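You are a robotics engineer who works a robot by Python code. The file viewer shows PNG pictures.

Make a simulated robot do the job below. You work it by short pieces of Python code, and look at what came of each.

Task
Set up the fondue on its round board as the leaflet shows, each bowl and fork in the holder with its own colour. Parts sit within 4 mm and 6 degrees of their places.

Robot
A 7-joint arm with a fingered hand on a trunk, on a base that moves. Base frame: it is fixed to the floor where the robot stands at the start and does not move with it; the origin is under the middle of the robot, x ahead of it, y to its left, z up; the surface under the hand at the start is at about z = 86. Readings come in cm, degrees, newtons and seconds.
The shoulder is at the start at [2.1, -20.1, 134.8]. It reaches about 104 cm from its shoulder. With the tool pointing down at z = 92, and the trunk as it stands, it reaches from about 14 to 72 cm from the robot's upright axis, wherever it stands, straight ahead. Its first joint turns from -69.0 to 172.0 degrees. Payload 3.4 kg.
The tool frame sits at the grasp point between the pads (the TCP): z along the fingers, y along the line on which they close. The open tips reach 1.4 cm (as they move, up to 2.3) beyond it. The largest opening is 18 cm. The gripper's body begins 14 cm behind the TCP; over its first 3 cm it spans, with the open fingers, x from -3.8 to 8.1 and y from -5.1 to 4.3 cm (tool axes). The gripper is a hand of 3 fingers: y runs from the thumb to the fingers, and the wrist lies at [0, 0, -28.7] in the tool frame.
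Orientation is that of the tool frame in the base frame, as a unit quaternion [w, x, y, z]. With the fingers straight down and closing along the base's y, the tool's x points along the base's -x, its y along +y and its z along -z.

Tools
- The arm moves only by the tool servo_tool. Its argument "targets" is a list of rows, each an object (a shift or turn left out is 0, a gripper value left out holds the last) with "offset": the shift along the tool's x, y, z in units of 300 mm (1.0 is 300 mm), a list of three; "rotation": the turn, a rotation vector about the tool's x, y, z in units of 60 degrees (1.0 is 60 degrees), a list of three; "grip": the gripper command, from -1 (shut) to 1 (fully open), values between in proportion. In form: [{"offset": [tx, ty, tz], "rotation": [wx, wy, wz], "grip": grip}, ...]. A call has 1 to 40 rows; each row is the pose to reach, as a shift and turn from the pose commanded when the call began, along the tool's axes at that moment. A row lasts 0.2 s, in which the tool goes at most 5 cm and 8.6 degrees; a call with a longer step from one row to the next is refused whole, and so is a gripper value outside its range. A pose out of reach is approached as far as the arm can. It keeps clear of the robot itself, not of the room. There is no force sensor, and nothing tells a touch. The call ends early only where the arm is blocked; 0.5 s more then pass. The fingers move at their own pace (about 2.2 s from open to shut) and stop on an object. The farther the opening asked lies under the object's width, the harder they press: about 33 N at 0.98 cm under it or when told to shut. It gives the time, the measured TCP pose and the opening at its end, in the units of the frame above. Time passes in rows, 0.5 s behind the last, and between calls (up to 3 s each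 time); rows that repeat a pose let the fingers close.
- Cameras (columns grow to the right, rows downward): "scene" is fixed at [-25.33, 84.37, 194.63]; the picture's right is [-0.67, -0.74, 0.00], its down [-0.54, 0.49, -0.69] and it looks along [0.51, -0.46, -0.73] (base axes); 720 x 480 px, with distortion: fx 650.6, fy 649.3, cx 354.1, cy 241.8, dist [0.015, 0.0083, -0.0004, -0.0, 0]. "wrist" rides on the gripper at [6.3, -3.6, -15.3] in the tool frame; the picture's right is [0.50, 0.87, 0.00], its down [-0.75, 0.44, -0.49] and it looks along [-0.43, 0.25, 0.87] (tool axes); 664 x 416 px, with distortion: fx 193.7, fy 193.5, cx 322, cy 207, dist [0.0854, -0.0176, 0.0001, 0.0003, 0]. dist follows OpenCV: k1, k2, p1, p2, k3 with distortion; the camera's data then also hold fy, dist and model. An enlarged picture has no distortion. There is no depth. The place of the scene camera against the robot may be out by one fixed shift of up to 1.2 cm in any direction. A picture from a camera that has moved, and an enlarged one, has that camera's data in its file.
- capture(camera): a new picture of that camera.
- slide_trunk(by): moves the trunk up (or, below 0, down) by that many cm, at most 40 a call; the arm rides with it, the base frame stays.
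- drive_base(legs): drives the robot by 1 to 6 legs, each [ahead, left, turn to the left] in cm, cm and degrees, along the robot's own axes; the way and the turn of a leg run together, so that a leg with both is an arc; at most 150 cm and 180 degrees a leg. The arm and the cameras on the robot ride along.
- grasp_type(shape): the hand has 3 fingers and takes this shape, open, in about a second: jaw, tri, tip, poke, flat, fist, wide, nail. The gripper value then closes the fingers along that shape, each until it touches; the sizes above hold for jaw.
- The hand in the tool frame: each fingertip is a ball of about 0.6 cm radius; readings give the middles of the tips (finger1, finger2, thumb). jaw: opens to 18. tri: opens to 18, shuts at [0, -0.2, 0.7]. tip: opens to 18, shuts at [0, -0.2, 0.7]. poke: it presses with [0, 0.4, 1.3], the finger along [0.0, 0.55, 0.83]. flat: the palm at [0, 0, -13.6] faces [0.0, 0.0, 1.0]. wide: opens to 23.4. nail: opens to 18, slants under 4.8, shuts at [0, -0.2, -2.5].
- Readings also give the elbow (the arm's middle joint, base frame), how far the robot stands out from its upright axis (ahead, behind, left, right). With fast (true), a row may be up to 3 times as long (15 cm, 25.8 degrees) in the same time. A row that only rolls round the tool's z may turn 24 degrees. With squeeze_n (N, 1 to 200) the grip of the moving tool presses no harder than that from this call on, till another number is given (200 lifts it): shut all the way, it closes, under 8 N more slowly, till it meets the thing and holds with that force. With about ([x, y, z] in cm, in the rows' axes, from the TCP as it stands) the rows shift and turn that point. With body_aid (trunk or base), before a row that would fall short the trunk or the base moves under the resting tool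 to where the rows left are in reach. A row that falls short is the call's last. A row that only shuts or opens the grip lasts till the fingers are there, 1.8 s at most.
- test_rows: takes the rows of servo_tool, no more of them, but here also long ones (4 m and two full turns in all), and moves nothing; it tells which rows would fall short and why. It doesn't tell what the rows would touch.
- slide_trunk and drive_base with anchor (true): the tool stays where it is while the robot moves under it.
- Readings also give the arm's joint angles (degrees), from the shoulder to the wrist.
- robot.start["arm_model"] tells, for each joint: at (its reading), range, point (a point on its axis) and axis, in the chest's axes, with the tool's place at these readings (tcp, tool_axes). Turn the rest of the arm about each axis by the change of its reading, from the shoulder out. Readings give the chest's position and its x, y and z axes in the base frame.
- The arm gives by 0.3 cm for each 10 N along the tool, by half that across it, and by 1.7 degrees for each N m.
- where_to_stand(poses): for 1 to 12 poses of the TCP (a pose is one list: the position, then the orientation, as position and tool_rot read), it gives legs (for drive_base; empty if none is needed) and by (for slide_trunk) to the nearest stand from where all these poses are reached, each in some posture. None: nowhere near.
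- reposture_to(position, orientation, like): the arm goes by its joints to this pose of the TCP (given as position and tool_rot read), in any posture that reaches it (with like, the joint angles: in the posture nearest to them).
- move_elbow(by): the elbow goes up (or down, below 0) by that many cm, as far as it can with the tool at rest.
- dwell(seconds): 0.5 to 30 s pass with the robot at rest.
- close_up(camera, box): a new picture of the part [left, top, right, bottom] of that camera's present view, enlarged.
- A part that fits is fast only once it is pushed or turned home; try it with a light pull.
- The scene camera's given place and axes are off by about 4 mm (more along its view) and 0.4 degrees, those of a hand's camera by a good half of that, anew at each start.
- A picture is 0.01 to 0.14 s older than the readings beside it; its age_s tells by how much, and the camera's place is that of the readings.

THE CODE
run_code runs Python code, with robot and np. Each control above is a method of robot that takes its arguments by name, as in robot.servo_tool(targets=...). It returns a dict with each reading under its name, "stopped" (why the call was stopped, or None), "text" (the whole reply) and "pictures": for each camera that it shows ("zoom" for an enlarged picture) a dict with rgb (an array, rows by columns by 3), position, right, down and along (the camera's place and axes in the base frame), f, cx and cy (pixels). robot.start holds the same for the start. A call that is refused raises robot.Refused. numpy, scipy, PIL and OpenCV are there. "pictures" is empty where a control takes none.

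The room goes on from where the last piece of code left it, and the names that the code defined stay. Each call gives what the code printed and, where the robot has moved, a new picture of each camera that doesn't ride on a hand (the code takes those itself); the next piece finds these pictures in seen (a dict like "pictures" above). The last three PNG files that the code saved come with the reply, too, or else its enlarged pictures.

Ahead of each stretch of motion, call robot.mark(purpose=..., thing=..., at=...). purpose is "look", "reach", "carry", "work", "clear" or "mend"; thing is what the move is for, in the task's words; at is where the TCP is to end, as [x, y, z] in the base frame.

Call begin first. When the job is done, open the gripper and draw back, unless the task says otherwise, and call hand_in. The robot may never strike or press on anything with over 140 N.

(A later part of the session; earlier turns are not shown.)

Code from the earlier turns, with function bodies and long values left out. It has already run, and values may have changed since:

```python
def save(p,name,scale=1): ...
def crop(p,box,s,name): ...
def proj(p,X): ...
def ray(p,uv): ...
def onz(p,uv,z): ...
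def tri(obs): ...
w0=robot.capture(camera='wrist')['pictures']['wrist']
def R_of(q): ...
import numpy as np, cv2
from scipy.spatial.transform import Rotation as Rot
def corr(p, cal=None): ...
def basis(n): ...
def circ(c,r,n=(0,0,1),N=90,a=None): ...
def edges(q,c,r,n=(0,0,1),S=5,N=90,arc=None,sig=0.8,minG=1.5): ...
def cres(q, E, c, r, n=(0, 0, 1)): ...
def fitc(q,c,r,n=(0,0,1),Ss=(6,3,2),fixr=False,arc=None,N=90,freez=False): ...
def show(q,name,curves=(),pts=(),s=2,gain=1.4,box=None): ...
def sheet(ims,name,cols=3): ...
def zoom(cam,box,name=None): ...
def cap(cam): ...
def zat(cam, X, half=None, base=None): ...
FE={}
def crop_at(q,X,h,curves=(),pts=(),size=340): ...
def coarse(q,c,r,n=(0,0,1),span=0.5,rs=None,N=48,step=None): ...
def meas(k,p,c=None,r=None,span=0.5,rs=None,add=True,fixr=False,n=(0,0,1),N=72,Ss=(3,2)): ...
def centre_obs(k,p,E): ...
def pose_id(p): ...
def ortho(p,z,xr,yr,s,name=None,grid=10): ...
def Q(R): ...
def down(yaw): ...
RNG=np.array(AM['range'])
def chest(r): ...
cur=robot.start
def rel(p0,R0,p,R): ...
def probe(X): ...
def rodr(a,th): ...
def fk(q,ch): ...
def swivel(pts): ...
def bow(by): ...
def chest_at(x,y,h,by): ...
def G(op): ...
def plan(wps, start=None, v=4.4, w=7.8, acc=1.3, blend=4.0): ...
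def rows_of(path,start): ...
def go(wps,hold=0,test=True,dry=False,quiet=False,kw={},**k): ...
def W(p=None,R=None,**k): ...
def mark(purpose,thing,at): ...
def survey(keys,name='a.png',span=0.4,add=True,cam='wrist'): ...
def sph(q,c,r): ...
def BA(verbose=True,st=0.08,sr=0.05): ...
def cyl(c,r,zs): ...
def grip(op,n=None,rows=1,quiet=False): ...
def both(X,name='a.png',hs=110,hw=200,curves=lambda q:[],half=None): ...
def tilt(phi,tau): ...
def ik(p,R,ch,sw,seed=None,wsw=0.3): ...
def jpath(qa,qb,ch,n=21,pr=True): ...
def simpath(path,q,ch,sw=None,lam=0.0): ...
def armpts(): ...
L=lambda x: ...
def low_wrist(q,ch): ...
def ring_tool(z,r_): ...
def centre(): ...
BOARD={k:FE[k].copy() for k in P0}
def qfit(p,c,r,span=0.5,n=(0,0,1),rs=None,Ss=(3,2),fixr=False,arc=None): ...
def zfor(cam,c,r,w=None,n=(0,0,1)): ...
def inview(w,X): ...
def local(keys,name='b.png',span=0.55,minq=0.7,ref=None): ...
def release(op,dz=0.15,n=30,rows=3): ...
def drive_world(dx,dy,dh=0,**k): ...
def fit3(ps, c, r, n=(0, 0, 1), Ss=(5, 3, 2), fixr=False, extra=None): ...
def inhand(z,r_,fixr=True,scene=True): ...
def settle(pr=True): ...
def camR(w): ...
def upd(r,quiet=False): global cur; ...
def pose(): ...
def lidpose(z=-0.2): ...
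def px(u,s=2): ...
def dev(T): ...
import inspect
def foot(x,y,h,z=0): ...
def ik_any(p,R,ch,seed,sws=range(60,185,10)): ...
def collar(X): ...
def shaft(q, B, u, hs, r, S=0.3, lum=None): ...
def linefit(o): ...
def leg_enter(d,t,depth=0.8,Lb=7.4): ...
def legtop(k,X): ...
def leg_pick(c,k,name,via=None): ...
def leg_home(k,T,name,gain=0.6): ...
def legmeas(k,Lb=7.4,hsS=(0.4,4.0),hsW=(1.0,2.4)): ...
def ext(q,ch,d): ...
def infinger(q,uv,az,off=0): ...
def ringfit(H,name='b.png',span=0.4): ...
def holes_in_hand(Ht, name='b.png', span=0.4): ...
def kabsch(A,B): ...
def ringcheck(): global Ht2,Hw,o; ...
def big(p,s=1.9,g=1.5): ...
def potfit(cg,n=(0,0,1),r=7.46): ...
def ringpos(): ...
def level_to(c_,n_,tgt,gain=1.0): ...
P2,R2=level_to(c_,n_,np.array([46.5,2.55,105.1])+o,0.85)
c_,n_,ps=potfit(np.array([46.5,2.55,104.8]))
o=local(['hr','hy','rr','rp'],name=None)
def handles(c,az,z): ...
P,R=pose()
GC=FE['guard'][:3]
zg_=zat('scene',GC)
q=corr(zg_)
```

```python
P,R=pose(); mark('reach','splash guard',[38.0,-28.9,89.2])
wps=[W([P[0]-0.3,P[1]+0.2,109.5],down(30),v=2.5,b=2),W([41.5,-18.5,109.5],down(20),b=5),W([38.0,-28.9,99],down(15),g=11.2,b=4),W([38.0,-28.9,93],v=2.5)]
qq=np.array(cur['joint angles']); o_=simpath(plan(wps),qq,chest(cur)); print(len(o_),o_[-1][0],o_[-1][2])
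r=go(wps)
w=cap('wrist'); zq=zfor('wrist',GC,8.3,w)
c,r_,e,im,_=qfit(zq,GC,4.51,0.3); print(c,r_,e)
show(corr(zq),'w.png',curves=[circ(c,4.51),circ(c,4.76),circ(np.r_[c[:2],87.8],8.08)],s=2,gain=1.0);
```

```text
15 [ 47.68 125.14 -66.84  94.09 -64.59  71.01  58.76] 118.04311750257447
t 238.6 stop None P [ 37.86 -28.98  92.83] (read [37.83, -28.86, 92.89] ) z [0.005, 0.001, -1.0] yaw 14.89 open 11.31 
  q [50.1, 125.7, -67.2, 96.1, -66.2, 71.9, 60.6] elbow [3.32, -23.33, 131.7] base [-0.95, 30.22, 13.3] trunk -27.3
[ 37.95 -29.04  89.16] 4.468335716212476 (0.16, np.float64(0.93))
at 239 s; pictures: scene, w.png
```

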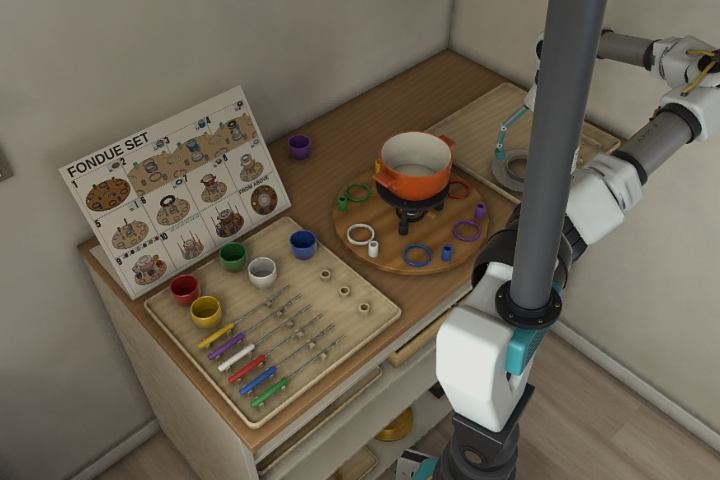

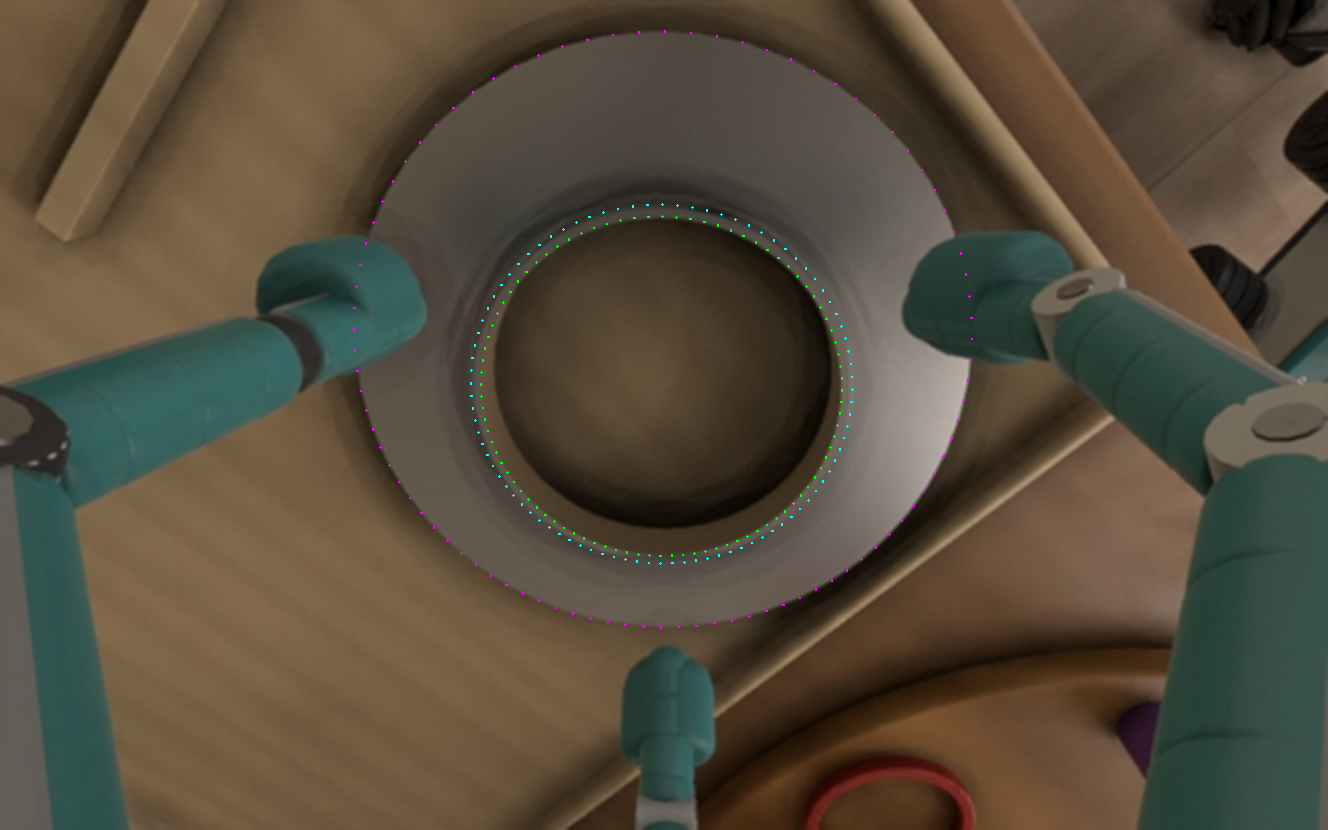

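```python
for z in (87.6,87.8,88.0):
    cf,rf,e,im,_=qfit(zq,np.r_[c[:2],z],8.08,0.2); print(z,cf[:2]-c[:2],round(rf,3),e)
print(cur['fingertips'])
r=go([W([c[0],c[1],89.15],down(15),g=10.5,v=1.4)])
print(cur['fingertips'])
r=grip(8.7,15)
P,R=pose(); off0,n0=inhand(89.16-P[2],4.48,scene=False)
mark('carry','splash guard',[46.5,2.5,106.4])
r=go([W(P+[0,0,2.2],v=0.7)],acc=0.5)
off1,n1=inhand(off0[2],4.48,scene=False)
```

```text
87.6 [0.04 0.05] 8.151 (0.18, np.float64(0.9))
87.8 [-0.01 -0.  ] 8.071 (0.18, np.float64(0.9))
88.0 [-0.07 -0.05] 7.99 (0.18, np.float64(0.9))
[[5.41, 3.06, 0.77], [-5.32, 3.11, 0.67], [0.03, -6.33, 0.81]]
t 239.8 stop None P [ 37.9  -28.88  89.25] (read [37.99, -28.85, 89.41] ) z [-0.003, -0.002, -1.0] yaw 14.87 open 10.59 
  q [49.5, 123.6, -70.4, 96.4, -67.7, 67.8, 61.5] elbow [4.56, -23.38, 131.12] base [-0.95, 30.22, 13.3] trunk -27.3
[[5.06, 2.88, 0.8], [-5.02, 2.91, 0.69], [0.01, -5.89, 0.8]]
t 241.5 stop None P [ 37.87 -28.89  89.25] (read [37.96, -28.87, 89.41] ) z [-0.003, -0.001, -1.0] yaw 14.83 open 8.94 
  q [49.6, 123.6, -70.5, 96.3, -67.6, 67.8, 61.4] elbow [4.4, -23.63, 130.79] base [-0.95, 30.22, 13.3] trunk -27.3
  tips [[4.45, 2.51, 0.69], [-4.51, 2.61, 0.71], [0.06, -5.06, 0.71]]
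fit3 [ 37.84 -28.93  89.12] 4.48 tilt deg [0.18 0.12] scene shift [] rms [0.1]
   in hand [-0.03 -0.04 -0.12] [[4.45, 2.51, 0.69], [-4.51, 2.61, 0.71], [0.06, -5.06, 0.71]] 8.94
t 242.9 stop None P [ 38.07 -28.84  91.45] (read [37.96, -28.91, 91.42] ) z [-0.003, -0.003, -1.0] yaw 14.9 open 8.91 
  q [50.3, 124.4, -68.2, 96.1, -67.6, 71.0, 61.6] elbow [4.17, -23.48, 131.03] base [-0.95, 30.22, 13.3] trunk -27.3
fit3 [ 38.03 -28.86  91.33] 4.48 tilt deg [0.16 0.24] scene shift [] rms [0.09]
   in hand [-0.04 -0.02 -0.13] [[4.45, 2.51, 0.69], [-4.51, 2.61, 0.71], [0.06, -5.06, 0.71]] 8.91
at 243 s; pictures: scene, 1189_zoom.png, 1194_zoom.png
```

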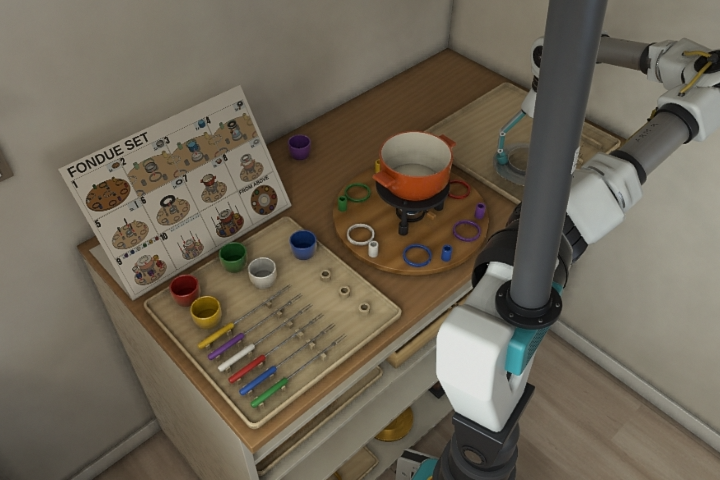

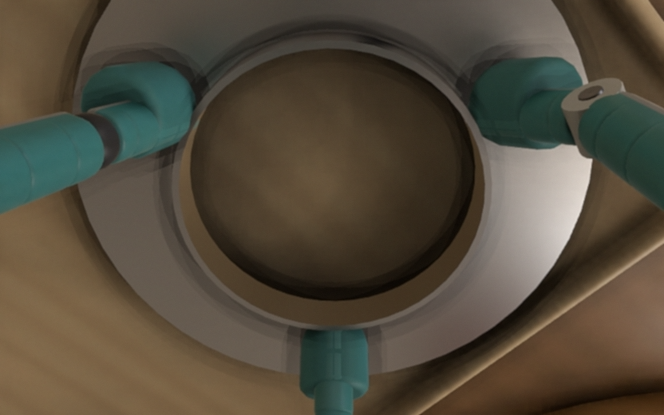

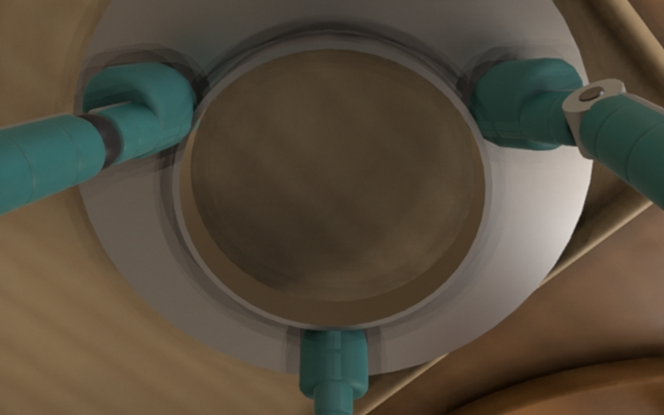

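```python
Tg=np.array([46.5,2.5,104.85+2.56+0.7])-off1
wps=[W([38.3,-28,101],down(15),v=2.5,b=4),W([40.5,-20.5,109.6],down(19),v=2.8,b=4),W(Tg+[0,0,1.3],down(30),v=2.8,b=1.0),W(Tg,v=1)]
r=go(wps,acc=0.6)
off2,n2=inhand(off1[2],4.48,scene=True)
o=local(['hr','hy','hb','hp','rr','rp'],name=None)
X=pose()[0]+off2-o; print('guard',X)
q=corr(zat('scene',X-[0,0,4])); show(q,'a.png',curves=[circ(X,4.48,n2),circ(X-1.36*n2,8.08,n2),circ(X-2.56*n2,7.2,n2),circ(np.r_[46.5,2.5,104.85],7.8)],s=1.8,gain=1.3)
w=cap('wrist'); show(corr(w),'w.png',s=2,gain=1.2);
```

```text
t 248.0 stop None P [ 46.42   2.48 108.38] (read [46.37, 2.47, 108.44] ) z [0.004, 0.007, -1.0] yaw 29.98 open 8.88 
  q [11.5, 131.6, -4.9, 110.1, -49.9, 78.7, 85.5] elbow [15.78, -16.18, 141.99] base [-0.95, 30.22, 13.3] trunk -27.3
fit3 [ 46.35   2.45 108.22] 4.48 tilt deg [-0.34 -0.63] scene shift [array([-0.16,  0.21,  0.11])] rms [0.08, 0.1]
   in hand [-0.07 -0.03 -0.16] [[4.45, 2.51, 0.69], [-4.53, 2.53, 0.76], [-0.03, -4.99, 0.71]] 8.88
   hr [-0.01  0.01  0.  ] 0.639 0.14 1.0 True
   hy [0.54 0.39 0.  ] 1.546 0.26 0.25 False
   hb [-0.02 -0.    0.  ] 0.677 0.38 0.76 True
   hp [-0.01  0.    0.  ] 0.639 0.14 0.89 True
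   rr [-0.    0.02  0.  ] 2.635 0.32 0.78 True
   rp [-0.03 -0.01  0.  ] 2.669 0.38 0.72 True
local offset [-0.02  0.   -0.  ] rms 0.008 ['hr', 'hb', 'hp', 'rr', 'rp']
guard [ 46.37   2.45 108.23]
at 248 s; pictures: scene, a.png, w.png
```

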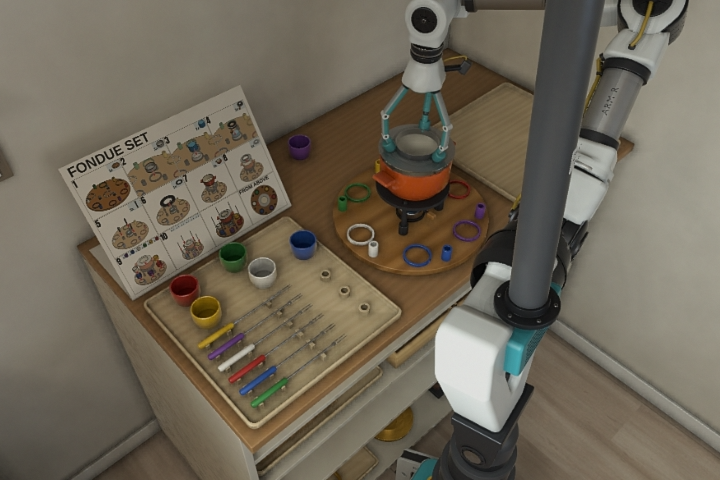

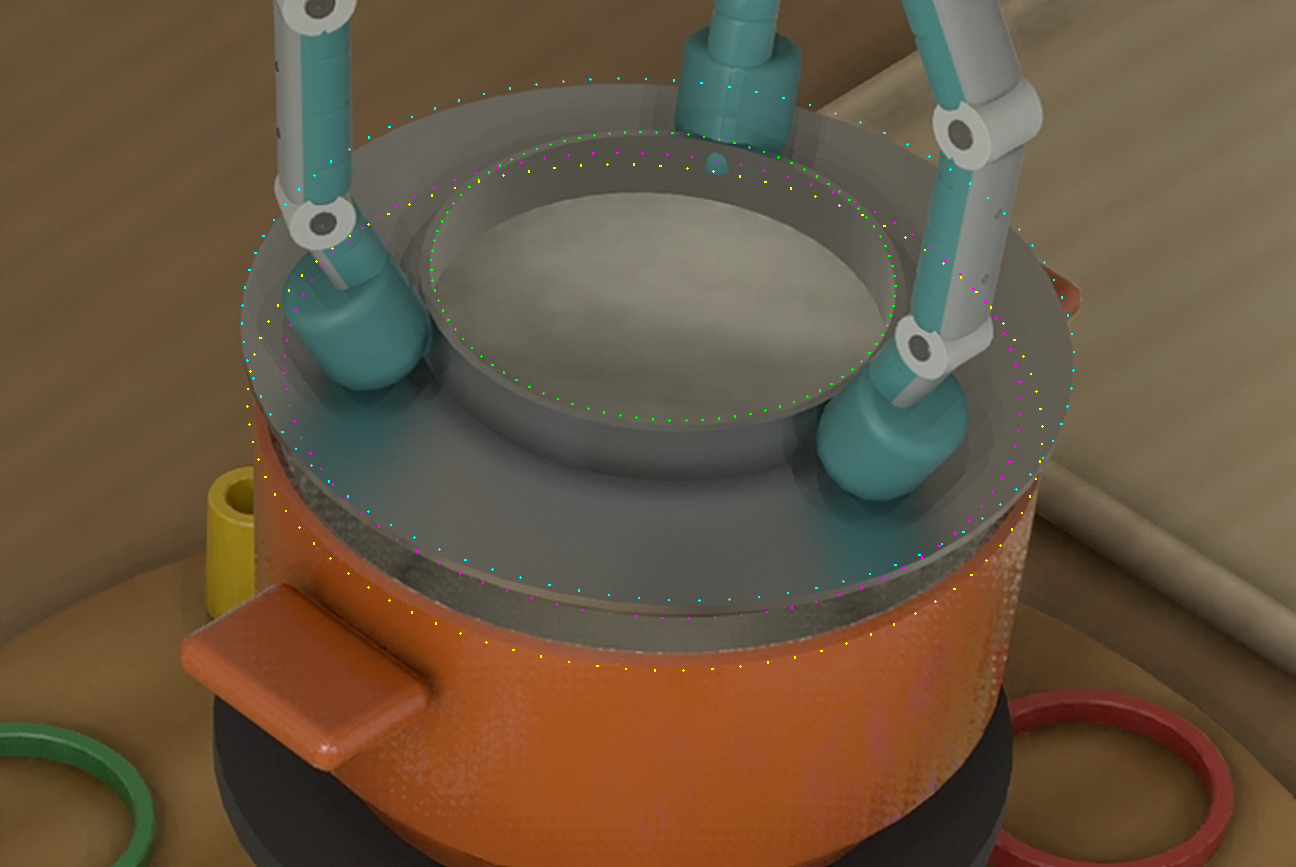

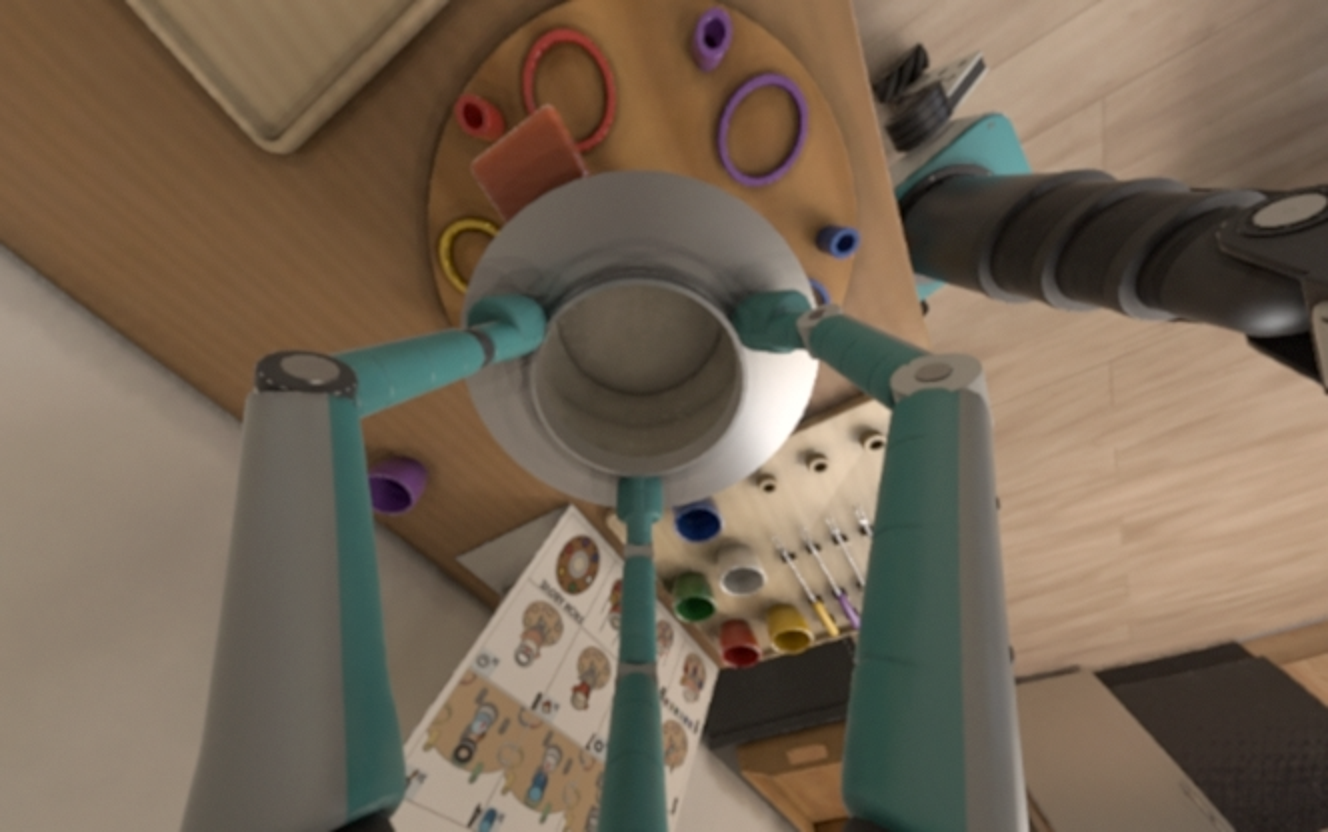

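```python
PT=np.array([46.5,2.5,104.85])
p=zat('scene',PT); q=corr(p)
lat,oo,E=shaft(q,PT,np.array([0,0,1.]),np.linspace(-1.6,-0.2,10),7.8,S=0.3); print('pot lateral',lat,np.median(oo[:,1]),np.median(oo[:,2]))
lat,oo,E=shaft(q,np.r_[PT[:2],106.8],np.array([0,0,1.]),np.linspace(-0.08,0.08,3),8.08,S=0.3); print('guard lateral',np.median(oo[:,1]),np.median(oo[:,2]))
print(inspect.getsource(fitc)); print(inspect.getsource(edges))
w=cap('wrist'); ims=[]
for z,r0 in ((97.2,5.5),):
    X=np.r_[PT[:2],z]; zq=zfor('wrist',X,r0,w); show(corr(zq),'a.png',curves=[circ(X,r0),circ(X+[0,0,2.3],7.45)],s=2,gain=1.3)
```

```text
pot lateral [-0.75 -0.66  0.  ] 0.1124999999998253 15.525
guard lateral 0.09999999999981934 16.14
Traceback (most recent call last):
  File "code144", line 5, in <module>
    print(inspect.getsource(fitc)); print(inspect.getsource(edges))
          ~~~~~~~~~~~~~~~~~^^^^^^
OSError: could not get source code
at 248 s; pictures: 1215_zoom.png
```

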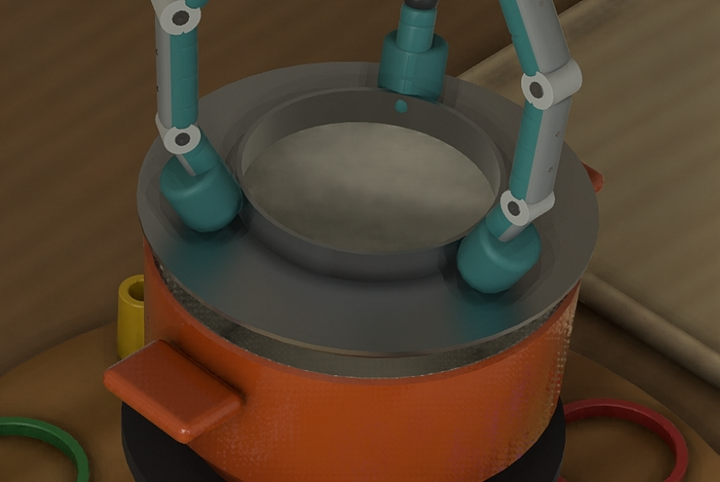

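```python
c_=pose()[0]+off2
P2,R2=level_to(c_,n2,np.array([46.42,2.44,107.8])+o,0.8)
r=go([W(P2,R2,v=0.35,b=0.1),W(P2-[0,0,1.43],v=0.5)],acc=0.4)
off3,n3=inhand(off2[2],4.48,scene=True)
o=local(['hr','hb','hp','rr','rp'],name=None)
X=pose()[0]+off3-o; print('guard',X)
q=corr(zat('scene',X-[0,0,4])); show(q,'a.png',curves=[circ(X,4.48,n3),circ(np.r_[46.42,2.44,105.05],8.08)],s=1.8,gain=1.3);
```

```text
t 249.5 stop None P [ 46.47   2.44 106.76] (read [46.38, 2.5, 106.73] ) z [-0.001, 0.001, -1.0] yaw 29.87 open 8.91 
  q [9.9, 130.7, -4.9, 111.0, -51.5, 77.2, 86.6] elbow [16.46, -16.44, 141.61] base [-0.95, 30.22, 13.3] trunk -27.3
fit3 [ 46.41   2.39 106.66] 4.48 tilt deg [-0.11  0.1 ] scene shift [array([-0.14,  0.26,  0.03])] rms [0.08, 0.08]
   in hand [-0.06 -0.05 -0.1 ] [[4.45, 2.51, 0.69], [-4.53, 2.53, 0.76], [-0.03, -5.15, 0.75]] 8.91
   hr [ 0.01 -0.1   0.  ] 0.641 0.14 1.0 True
   hb [ 0.01 -0.05  0.  ] 0.678 0.41 0.81 True
   hp [-0.01 -0.07  0.  ] 0.642 0.16 0.97 True
   rr [ 0.01 -0.08  0.  ] 2.639 0.28 0.75 True
   rp [-0.02 -0.07  0.  ] 2.674 0.38 0.74 True
local offset [ 0.01 -0.07  0.04] rms 0.008 ['hr', 'hb', 'hp', 'rr', 'rp']
guard [ 46.4    2.47 106.61]
at 250 s; pictures: scene, a.png
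```

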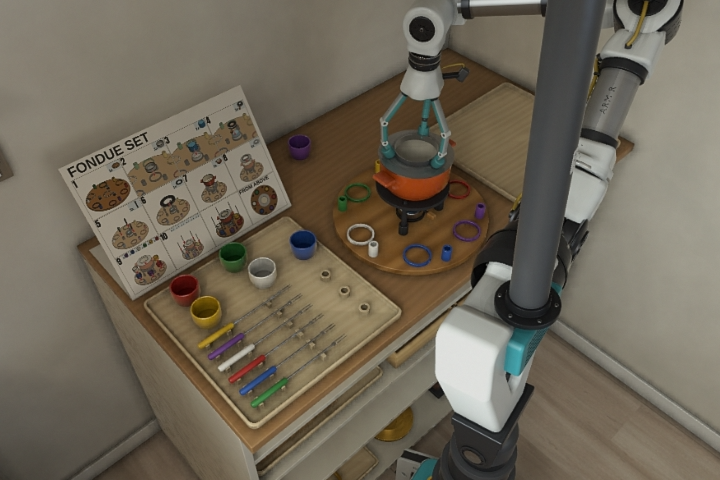

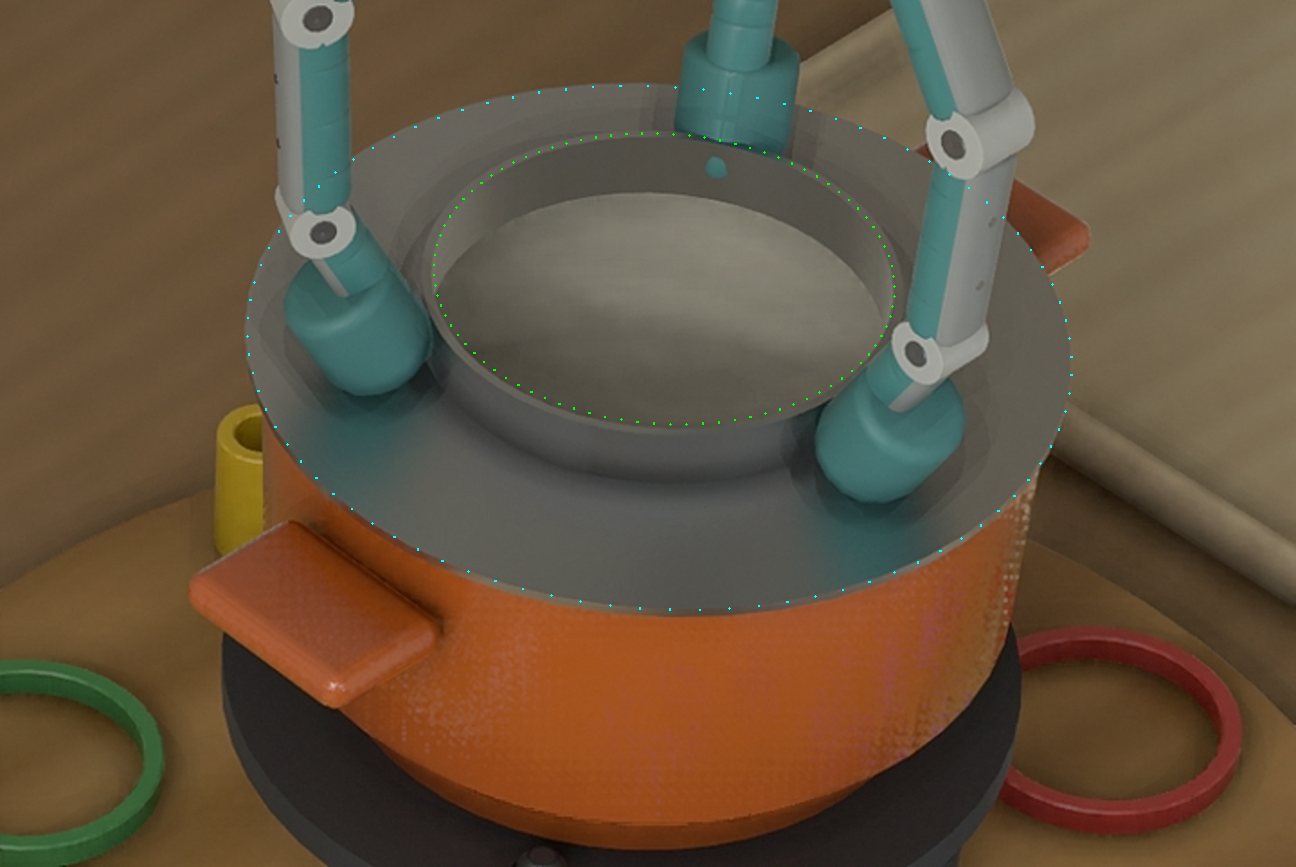

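```python
def sim(path,q,ch,m=18.,k=0.5,it=3):
    out=[]; q=np.array(q,float)
    for p,R,g in path:
        Rm=R.as_matrix()
        for i in range(it):
            a,b,pts,ax=fk(q,ch); e=np.r_[p-a,30*Rot.from_matrix(Rm@b.T).as_rotvec()]
            J=np.vstack([np.cross(ax,a-pts).T,30*ax.T]); act=np.ones(7,bool)
            gl=np.maximum(0,RNG[:,0]+m-q)-np.maximum(0,q-RNG[:,1]+m); dq0=np.radians(k*gl/it)
            for rep in range(3):
                Ja=J*act; Ji=Ja.T@np.linalg.inv(Ja@Ja.T+0.5*np.eye(6)); d0=dq0*act
                dq=Ji@e+d0-Ji@(Ja@d0); qn=q+np.degrees(dq); bad=((qn<RNG[:,0])&(q<=RNG[:,0]+1e-6))|((qn>RNG[:,1])&(q>=RNG[:,1]-1e-6))
                if not bad.any(): break
                act&=~bad
            q=np.clip(qn,RNG[:,0],RNG[:,1])
        a,b,pts,ax=fk(q,ch); err=np.linalg.norm(np.r_[p-a,30*Rot.from_matrix(Rm@b.T).as_rotvec()])
        out.append((q.copy(),pts,ax,err))
    return out
ch=chest(cur)
def P_(q): a,b,_,_=fk(np.array(q,float),ch); return a,Rot.from_matrix(b)
cases=[([-4.5,119.3,-75,52.9,-3.5,65.1,102.3],[W([39.8,-47,97.5],down(-76),v=2.5,b=4),W([45,-12,101.5],down(8),v=3.2,b=6),W([46.5,2.5,101],down(25.7),v=2.5),W([46.5,2.5,99.3],v=1)],[8.2,133.6,-14.5,118,-53,60.7,90]),
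([5.3,133.1,-15,118.5,-55,57.7,91.9],[W([46.5,2.4,101],down(26),v=2.5,b=2),W([70,-9,101.5],down(30)),W([76.2,-11.35,97.3],down(30),v=3)],[-52.5,138.6,8,36.2,-28.4,81,44.9]),
([-52.3,137.6,7.5,39.3,-28.7,78.1,45.4],[W([75,-10.8,99.5],down(30.1),v=2,b=3),W([63,-5,106.2],v=2.8,b=5),W([46.5,2.4,106],v=2.8),W([46.5,2.4,105.2],v=1)],[10.4,133.7,-9,112.8,-49.2,72.4,84.3]),
([-23.5,80.5,46.5,117.1,-88.6,108.5,84.9],[W([43.2,-3.3,101.5],down(40),v=3),W([39.06,29.35,101.8]),W([39.06,29.35,99.5],v=2)],[-38.8,139.6,55.9,121.4,-61.7,73.1,130]),
([11.3,141,-10.6,120.2,-44.1,66,75.9],[W([42,-18,105],down(-5),b=10),W([39.5,-46.5,100],down(-60))],[25.7,120.9,-61.2,54.8,-44.6,80.2,102.4]),
([-43.1,141.3,52.9,123.5,-67.4,67.3,133.5],[W([38.85,29.5,100.2],v=2),W([53.3,2.7,100.2],v=3.8),W([53.3,2.7,98.2],v=1.5)],[-32.7,107,44.5,102.2,-76.6,92.1,86.9])]
for m,k in ((14,0.5),(18,0.3),(22,0.15),(14,1.5),(18,1.0),(30,0.05)):
    print(m,k,[np.abs(sim(plan(w_,P_(qa)),qa,ch,m,k)[-1][0]-qb).max().round(1) for qa,w_,qb in cases])
print({k:FE[k] for k in FE if k[0]=='B'})
```

```text
14 0.5 [np.float64(4.8), np.float64(4.8), np.float64(1.4), np.float64(1.2), np.float64(4.8), np.float64(2.5)]
18 0.3 [np.float64(5.5), np.float64(5.1), np.float64(3.7), np.float64(1.2), np.float64(3.4), np.float64(2.6)]
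22 0.15 [np.float64(9.7), np.float64(5.1), np.float64(3.8), np.float64(1.6), np.float64(4.9), np.float64(2.2)]
14 1.5 [np.float64(4.0), np.float64(5.1), np.float64(3.8), np.float64(2.9), np.float64(2.5), np.float64(5.7)]
18 1.0 [np.float64(5.3), np.float64(7.4), np.float64(7.2), np.float64(3.4), np.float64(3.6), np.float64(6.7)]
30 0.05 [np.float64(14.3), np.float64(5.0), np.float64(2.5), np.float64(2.2), np.float64(7.7), np.float64(1.1)]
{'Bb': array([53.94, 28.27, 90.52,  2.6 ]), 'Bw': array([53.35, 39.65, 90.51,  2.59]), 'Bg': array([61.01, 41.66, 90.51,  2.59]), 'Br': array([60.  , 54.24, 90.51,  2.59]), 'By': array([52.4 , 54.13, 90.51,  2.58]), 'Bp': array([81.65,  7.28, 89.98,  2.6 ])}
at 250 s; pictures: none, as the robot has not moved
```

```python
print(tilt(190,10).apply([0,0,-1]))
qq=np.array(cur['joint angles']); Bp=FE['Bp'][:3]
for tau in (0,5,8,11):
    Rp=tilt(5,tau)*down(51); zt_=Rp.apply([0,0,1]); Pg=Bp+[0,0,-1.45]-0.7*zt_
    wps=[W([46.5,2.5,111],down(30),v=2.5,b=2),W([68,5,110],b=6),W(Pg+[0,0,7],Rp,b=2),W(Pg,v=2)]
    o_=sim(plan(wps),qq,ch,14,0.7); print(tau,zt_,o_[-1][0].round(0),round(max(x[3] for x in o_),2))
    go(wps,dry=True)
```

```text
[-0.17 -0.03 -0.98]
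0 [ 0.  0. -1.] [-66. 147.  29.  38. -38.  73.  42.] 1.88
17 rows; TEST: would fall short: row 12, 13, 14, 15, 16, 17 (row 12: joint 1, 2 at its end (1 is at the shoulder); short by 0.7 cm and 1.0 degrees; another posture of the arm reaches the last pose; with body_aid the robot looks for a place from which the rows are in reach)
fingertips at the last pose, as now bent (base frame): [[76.9, 5.4, 88.2], [82.5, 12.3, 88.1], [85.6, 4.0, 88.2]]
5 [ 0.09  0.01 -1.  ] [-66. 147.  29.  39. -39.  70.  42.] 0.06
17 rows; TEST: every row is in reach
fingertips at the last pose, as now bent (base frame): [[76.9, 5.4, 87.7], [82.5, 12.3, 88.2], [85.6, 4.0, 88.5]]
8 [ 0.14  0.01 -0.99] [-63. 145.  30.  45. -42.  65.  45.] 0.0
17 rows; TEST: every row is in reach
fingertips at the last pose, as now bent (base frame): [[76.9, 5.4, 87.5], [82.5, 12.3, 88.3], [85.5, 4.0, 88.7]]
11 [ 0.19  0.02 -0.98] [-61. 142.  30.  50. -45.  60.  47.] 0.0
17 rows; TEST: every row is in reach
fingertips at the last pose, as now bent (base frame): [[77.0, 5.4, 87.2], [82.4, 12.3, 88.4], [85.5, 4.0, 88.9]]
at 250 s; pictures: scene
```

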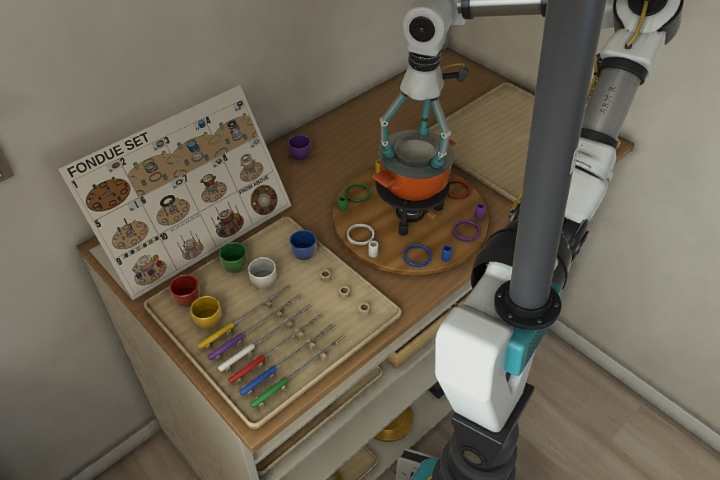

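```python
q=corr(zat('scene',Bp)); im=crop_at(q,Bp-[0,0,2],130,[circ(Bp,2.92),circ(Bp-[0,0,2.5],2.92),circ(np.r_[Bp[:2],86.1],2.5)],size=660)
P,R=pose(); mark('clear','splash guard',[P[0],P[1],111])
r=release(11,dz=0.45)
Rp=tilt(5,7)*down(51); zt_=Rp.apply([0,0,1]); Pg=Bp+[0,0,-1.45]-0.7*zt_
mark('reach','purple bowl',Pg)
r=go([W([46.5,2.5,111],down(30),v=2.5,b=2),W([68,5,109],g=7.4,b=7),W(Pg+[0,0,8],Rp,b=2),W(Pg+[0,0,4],v=2)])
w=cap('wrist'); c,r_,e,im2,_=qfit(zfor('wrist',Bp,2.9,w),Bp,2.6,0.4); print(c,r_,e)
X=np.array([46.42,2.45,106.55]); q=corr(zat('scene',X-[0,0,4])); im3=crop_at(q,X-[0,0,4],240,[circ(X,4.48),circ(np.r_[X[:2],105.05],8.08)],size=660)
sheet([im,im2.resize((660,660)),im3],'a.png',3)
```

```text
t 251.6 stop None P [ 46.36   2.37 106.84] (read [46.44, 2.29, 106.85] ) z [-0.004, -0.007, -1.0] yaw 30.07 open 11.54 
  q [9.9, 131.0, -4.8, 110.8, -51.4, 77.6, 86.6] elbow [16.68, -15.97, 141.78] base [-0.95, 30.22, 13.3] trunk -27.3
t 255.2 stop None P [81.63  7.24 93.38] (read [81.59, 7.37, 93.29] ) z [0.12, 0.013, -0.993] yaw 51.21 open 7.34 
  q [-59.3, 145.1, 30.1, 44.5, -43.2, 70.2, 45.5] elbow [43.17, -1.08, 127.86] base [-0.95, 30.22, 13.3] trunk -27.3
[81.55  7.14 89.98] 2.6006277388821455 (0.12, np.float64(1.0))
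at 255 s; pictures: scene, a.png
```

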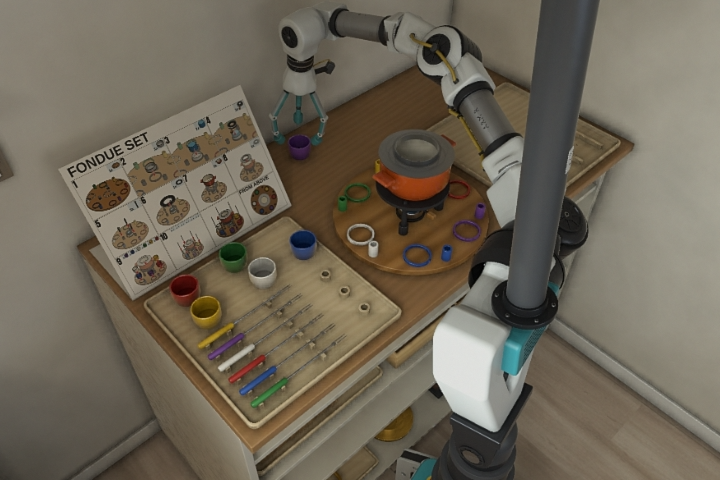

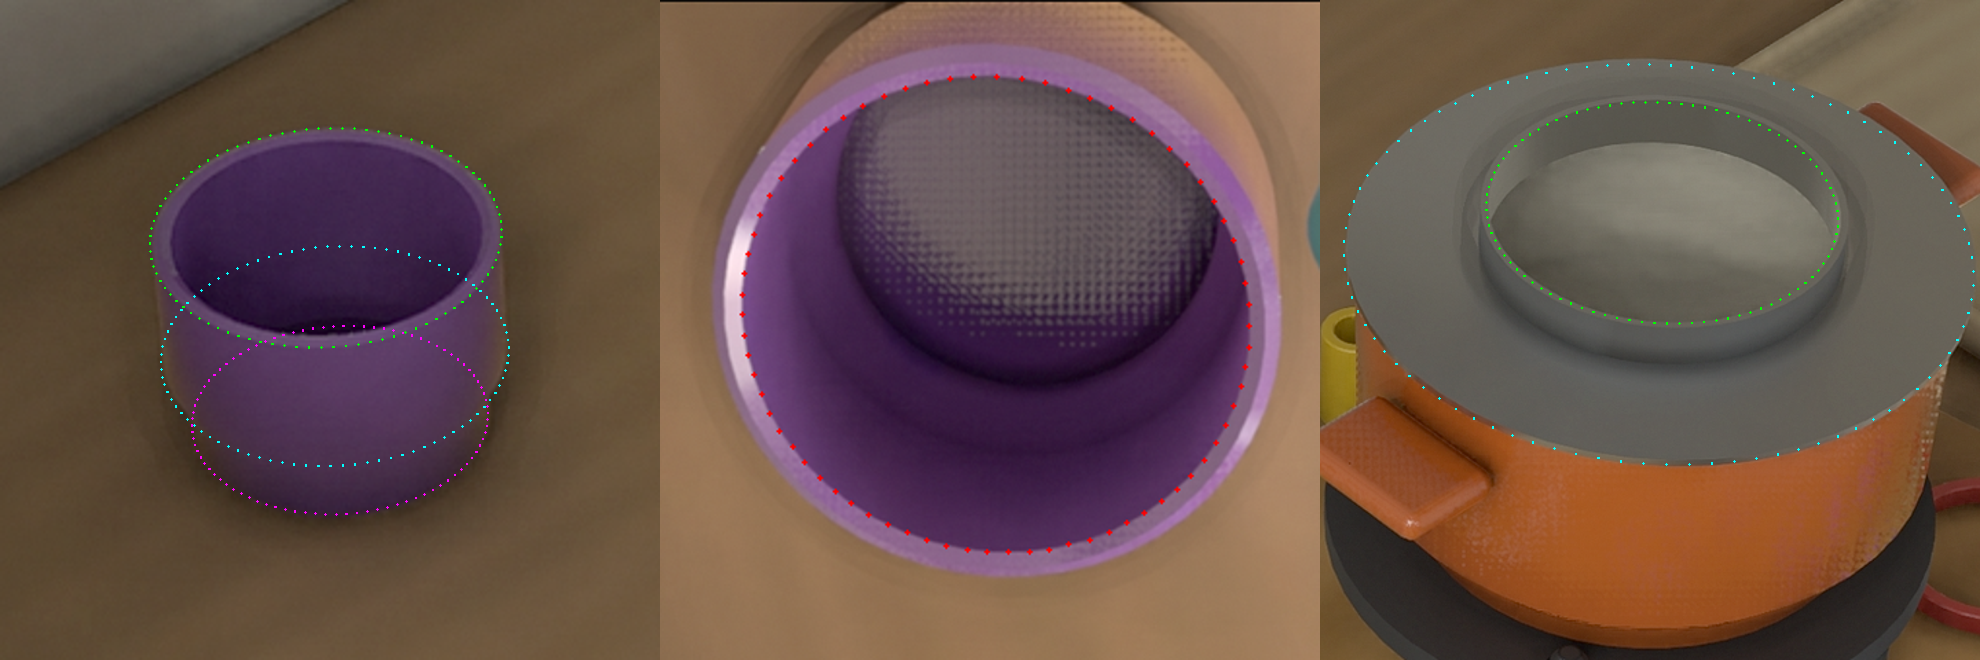

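```python
def bowl_grip(c,Rp,name,ring,depth=1.35):
    zt_=Rp.apply([0,0,1]); Pg=np.array(c)+[0,0,-depth]-0.7*zt_
    r=go([W(Pg,Rp,v=1.8)])
    r=grip(5.1,12)
    P,R=pose(); off0,n0=inhand(c[2]-P[2],2.6,scene=False)
    mark('carry',name,np.r_[BOARD[ring][:2],91.52]-off0)
    return off0,n0
off0,n0=bowl_grip(c,Rp,'purple bowl','rp')
P,R=pose()
Tg=np.r_[BOARD['rp'][:2],88.21+3.9+0.6]-off0
wps=[W(P+[-0.5,0,5],v=2,b=3),W([68,5,111.3],v=3.5,b=7),W([Tg[0],Tg[1],111.3],v=3.5,b=5),W(Tg+[0,0,2],v=3,b=0),W(Tg,v=1.2)]
o_=sim(plan(wps,acc=0.8),np.array(cur['joint angles']),ch,14,0.7); print(len(o_),o_[-1][0].round(0),round(max(x[3] for x in o_),2),o_[-1][1][3])
go(wps+[W(Tg-[0,0,1.2])],acc=0.8,dry=True)
```

```text
t 256.6 stop None P [81.53  7.26 89.27] (read [81.48, 7.23, 89.27] ) z [0.121, 0.014, -0.993] yaw 51.22 open 7.34 
  q [-62.8, 144.0, 31.9, 45.7, -45.0, 66.8, 46.3] elbow [43.46, -1.49, 125.83] base [-0.95, 30.22, 13.3] trunk -27.3
t 257.9 stop None P [81.52  7.24 89.27] (read [81.47, 7.21, 89.27] ) z [0.121, 0.013, -0.993] yaw 51.21 open 5.44 
  q [-62.8, 144.0, 31.9, 45.6, -45.0, 66.9, 46.3] elbow [43.46, -1.49, 125.83] base [-0.95, 30.22, 13.3] trunk -27.3
  tips [[2.65, 1.61, 0.76], [-2.71, 1.74, 0.66], [-0.01, -3.25, 0.7]]
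fit3 [81.62  7.21 89.91] 2.6 tilt deg [-0.54  0.07] scene shift [] rms [0.07]
   in hand [ 0.1  -0.03  0.65] [[2.65, 1.61, 0.76], [-2.71, 1.74, 0.66], [-0.01, -3.25, 0.7]] 5.44
29 [ 72. 119. -67. 138. -84.  77.  73.] 0.09 [  2.6  -25.27 124.35]
30 rows; TEST: every row is in reach
fingertips at the last pose, as now bent (base frame): [[30.6, -3.4, 89.7], [33.9, 0.9, 90.2], [36.1, -4.4, 90.4]]
at 258 s; pictures: scene, 1255_zoom.png
```

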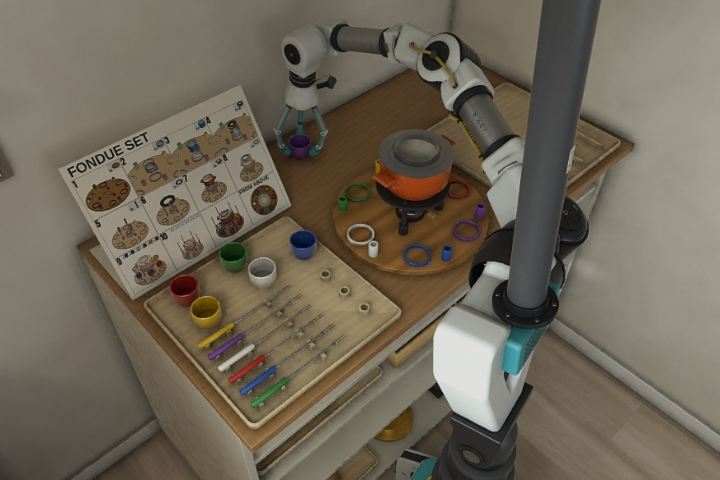

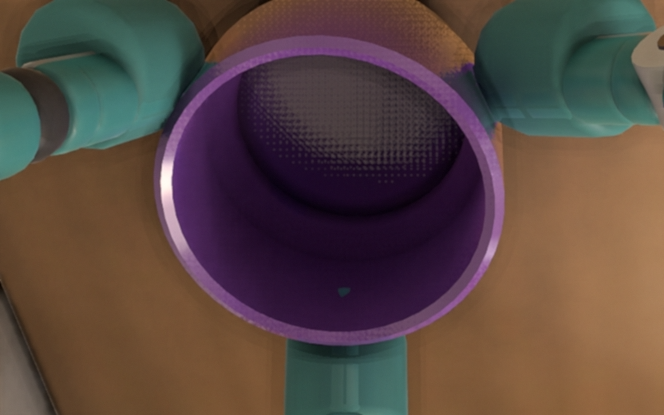

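```python
def bowl_meas(ring,off,keys):
    off2,n2=inhand(off[2],2.6,scene=True)
    o=local(keys,name=None); c_=pose()[0]+off2
    print('foot minus ring',c_-3.9*n2-o-BOARD[ring][:3],'tilt',np.degrees(n2[:2]))
    X=c_-o; both(X-[0,0,2],'a.png',hs=170,hw=200,half=110,curves=lambda q:[circ(X+(o if q['position'][2]<150 else 0),2.6,n2),circ(X-3.9*n2+(o if q['position'][2]<150 else 0),2.5,n2),circ(BOARD[ring][:3]+(o if q['position'][2]<150 else 0),2.65)])
    return c_,n2,o
r=go([W(P+[-0.2,0,3],v=1.2)],acc=0.6); off1,n1=inhand(off0[2],2.6,scene=False)
if abs(off1[2]-off0[2])<0.15:
    r=go([W(P+[-2,-0.3,7],v=2.5,b=3)]+wps[1:],acc=0.8)
    c_,n2,o=bowl_meas('rp',off1,['hp','hb','rr','hr','rb'])
```

```text
t 259.6 stop None P [81.43  7.34 92.28] (read [81.38, 7.27, 92.25] ) z [0.12, 0.015, -0.993] yaw 51.2 open 5.44 
  q [-60.2, 144.3, 31.4, 45.5, -44.7, 69.3, 46.2] elbow [43.01, -1.36, 127.31] base [-0.95, 30.22, 13.3] trunk -27.3
fit3 [81.53  7.31 92.91] 2.6 tilt deg [-0.72 -0.08] scene shift [] rms [0.1]
   in hand [ 0.1  -0.03  0.63] [[2.65, 1.61, 0.76], [-2.71, 1.74, 0.66], [-0.01, -3.25, 0.7]] 5.44
t 266.9 stop None P [33.46 -2.26 91.89] (read [33.39, -2.44, 92.09] ) z [0.121, 0.007, -0.993] yaw 51.16 open 5.44 
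  q [68.3, 119.8, -62.5, 139.2, -82.9, 76.4, 75.1] elbow [3.18, -25.35, 125.41] base [-0.95, 30.22, 13.3] trunk -27.3
fit3 [33.59 -2.34 92.55] 2.6 tilt deg [-1.39  0.46] scene shift [array([-0.02, -0.2 , -0.07])] rms [0.12, 0.12]
   in hand [ 0.13 -0.08  0.66] [[2.65, 1.61, 0.76], [-2.72, 1.57, 0.7], [-0.01, -3.25, 0.7]] 5.44
   hp [0.06 0.04 0.  ] 0.641 0.17 1.0 True
   hb [ 0.12 -0.03  0.  ] 0.688 0.33 0.92 True
   rr [0.03 0.04 0.  ] 2.629 0.31 0.99 True
   hr [0.02 0.05 0.  ] 0.639 0.26 1.0 True
   rb [ 0.1  -0.05  0.  ] 2.688 0.25 0.65 False
local offset [ 0.1   0.04 -0.08] rms 0.009 ['hp', 'hb', 'rr', 'hr']
foot minus ring [ 0.02 -0.06  0.52] tilt [-1.39  0.46]
at 267 s; pictures: scene, a.png
```

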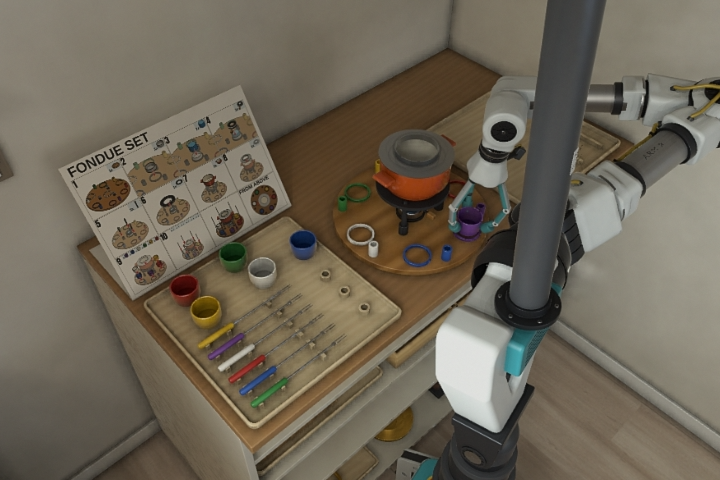

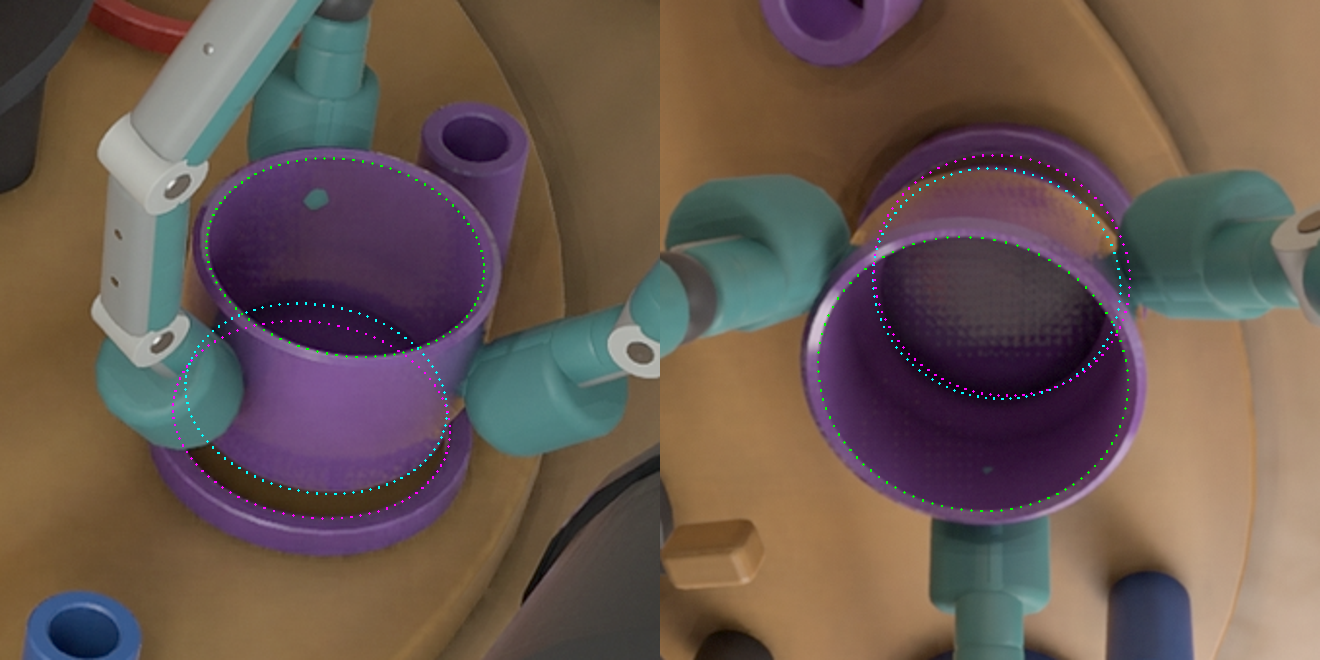

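```python
def bowl_set(ring,c_,n2,o,keys):
    S=BOARD[ring][:3]
    P2,R2=level_to(c_,n2,np.r_[S[:2],88.21+3.9+0.15]+o,0.7)
    r=go([W(P2,R2,v=0.35,b=0.1),W(P2-[0,0,0.15+0.59+0.02],v=0.45)],acc=0.4)
    return bowl_meas(ring,c_*0+[0,0,(c_-P2)[2]*0+0.65],keys)
c_,n2,o=bowl_set('rp',c_,n2,o,['hp','hb','rr','hr'])
```

```text
t 268.0 stop None P [33.31 -2.31 90.88] (read [33.4, -2.21, 90.94] ) z [0.108, 0.021, -0.994] yaw 51.02 open 5.44 
  q [67.6, 119.3, -64.3, 138.6, -83.6, 75.0, 74.8] elbow [3.69, -25.2, 125.27] base [-0.95, 30.22, 13.3] trunk -27.3
fit3 [33.45 -2.4  91.54] 2.6 tilt deg [-0.59 -0.35] scene shift [array([ 0.16, -0.02, -0.03])] rms [0.08, 0.13]
   in hand [ 0.14 -0.1   0.66] [[2.65, 1.61, 0.76], [-2.72, 1.57, 0.7], [-0.01, -3.25, 0.7]] 5.44
   hp [-0.14 -0.05  0.  ] 0.643 0.14 1.0 True
   hb [-0.1  -0.02  0.  ] 0.693 0.29 0.9 True
   rr [-0.14 -0.05  0.  ] 2.636 0.3 0.99 True
   hr [-0.14 -0.06  0.  ] 0.641 0.35 0.96 True
local offset [-0.13 -0.05  0.  ] rms 0.012 ['hp', 'hb', 'rr', 'hr']
foot minus ring [ 0.05  0.03 -0.57] tilt [-0.59 -0.35]
at 268 s; pictures: scene, a.png
```

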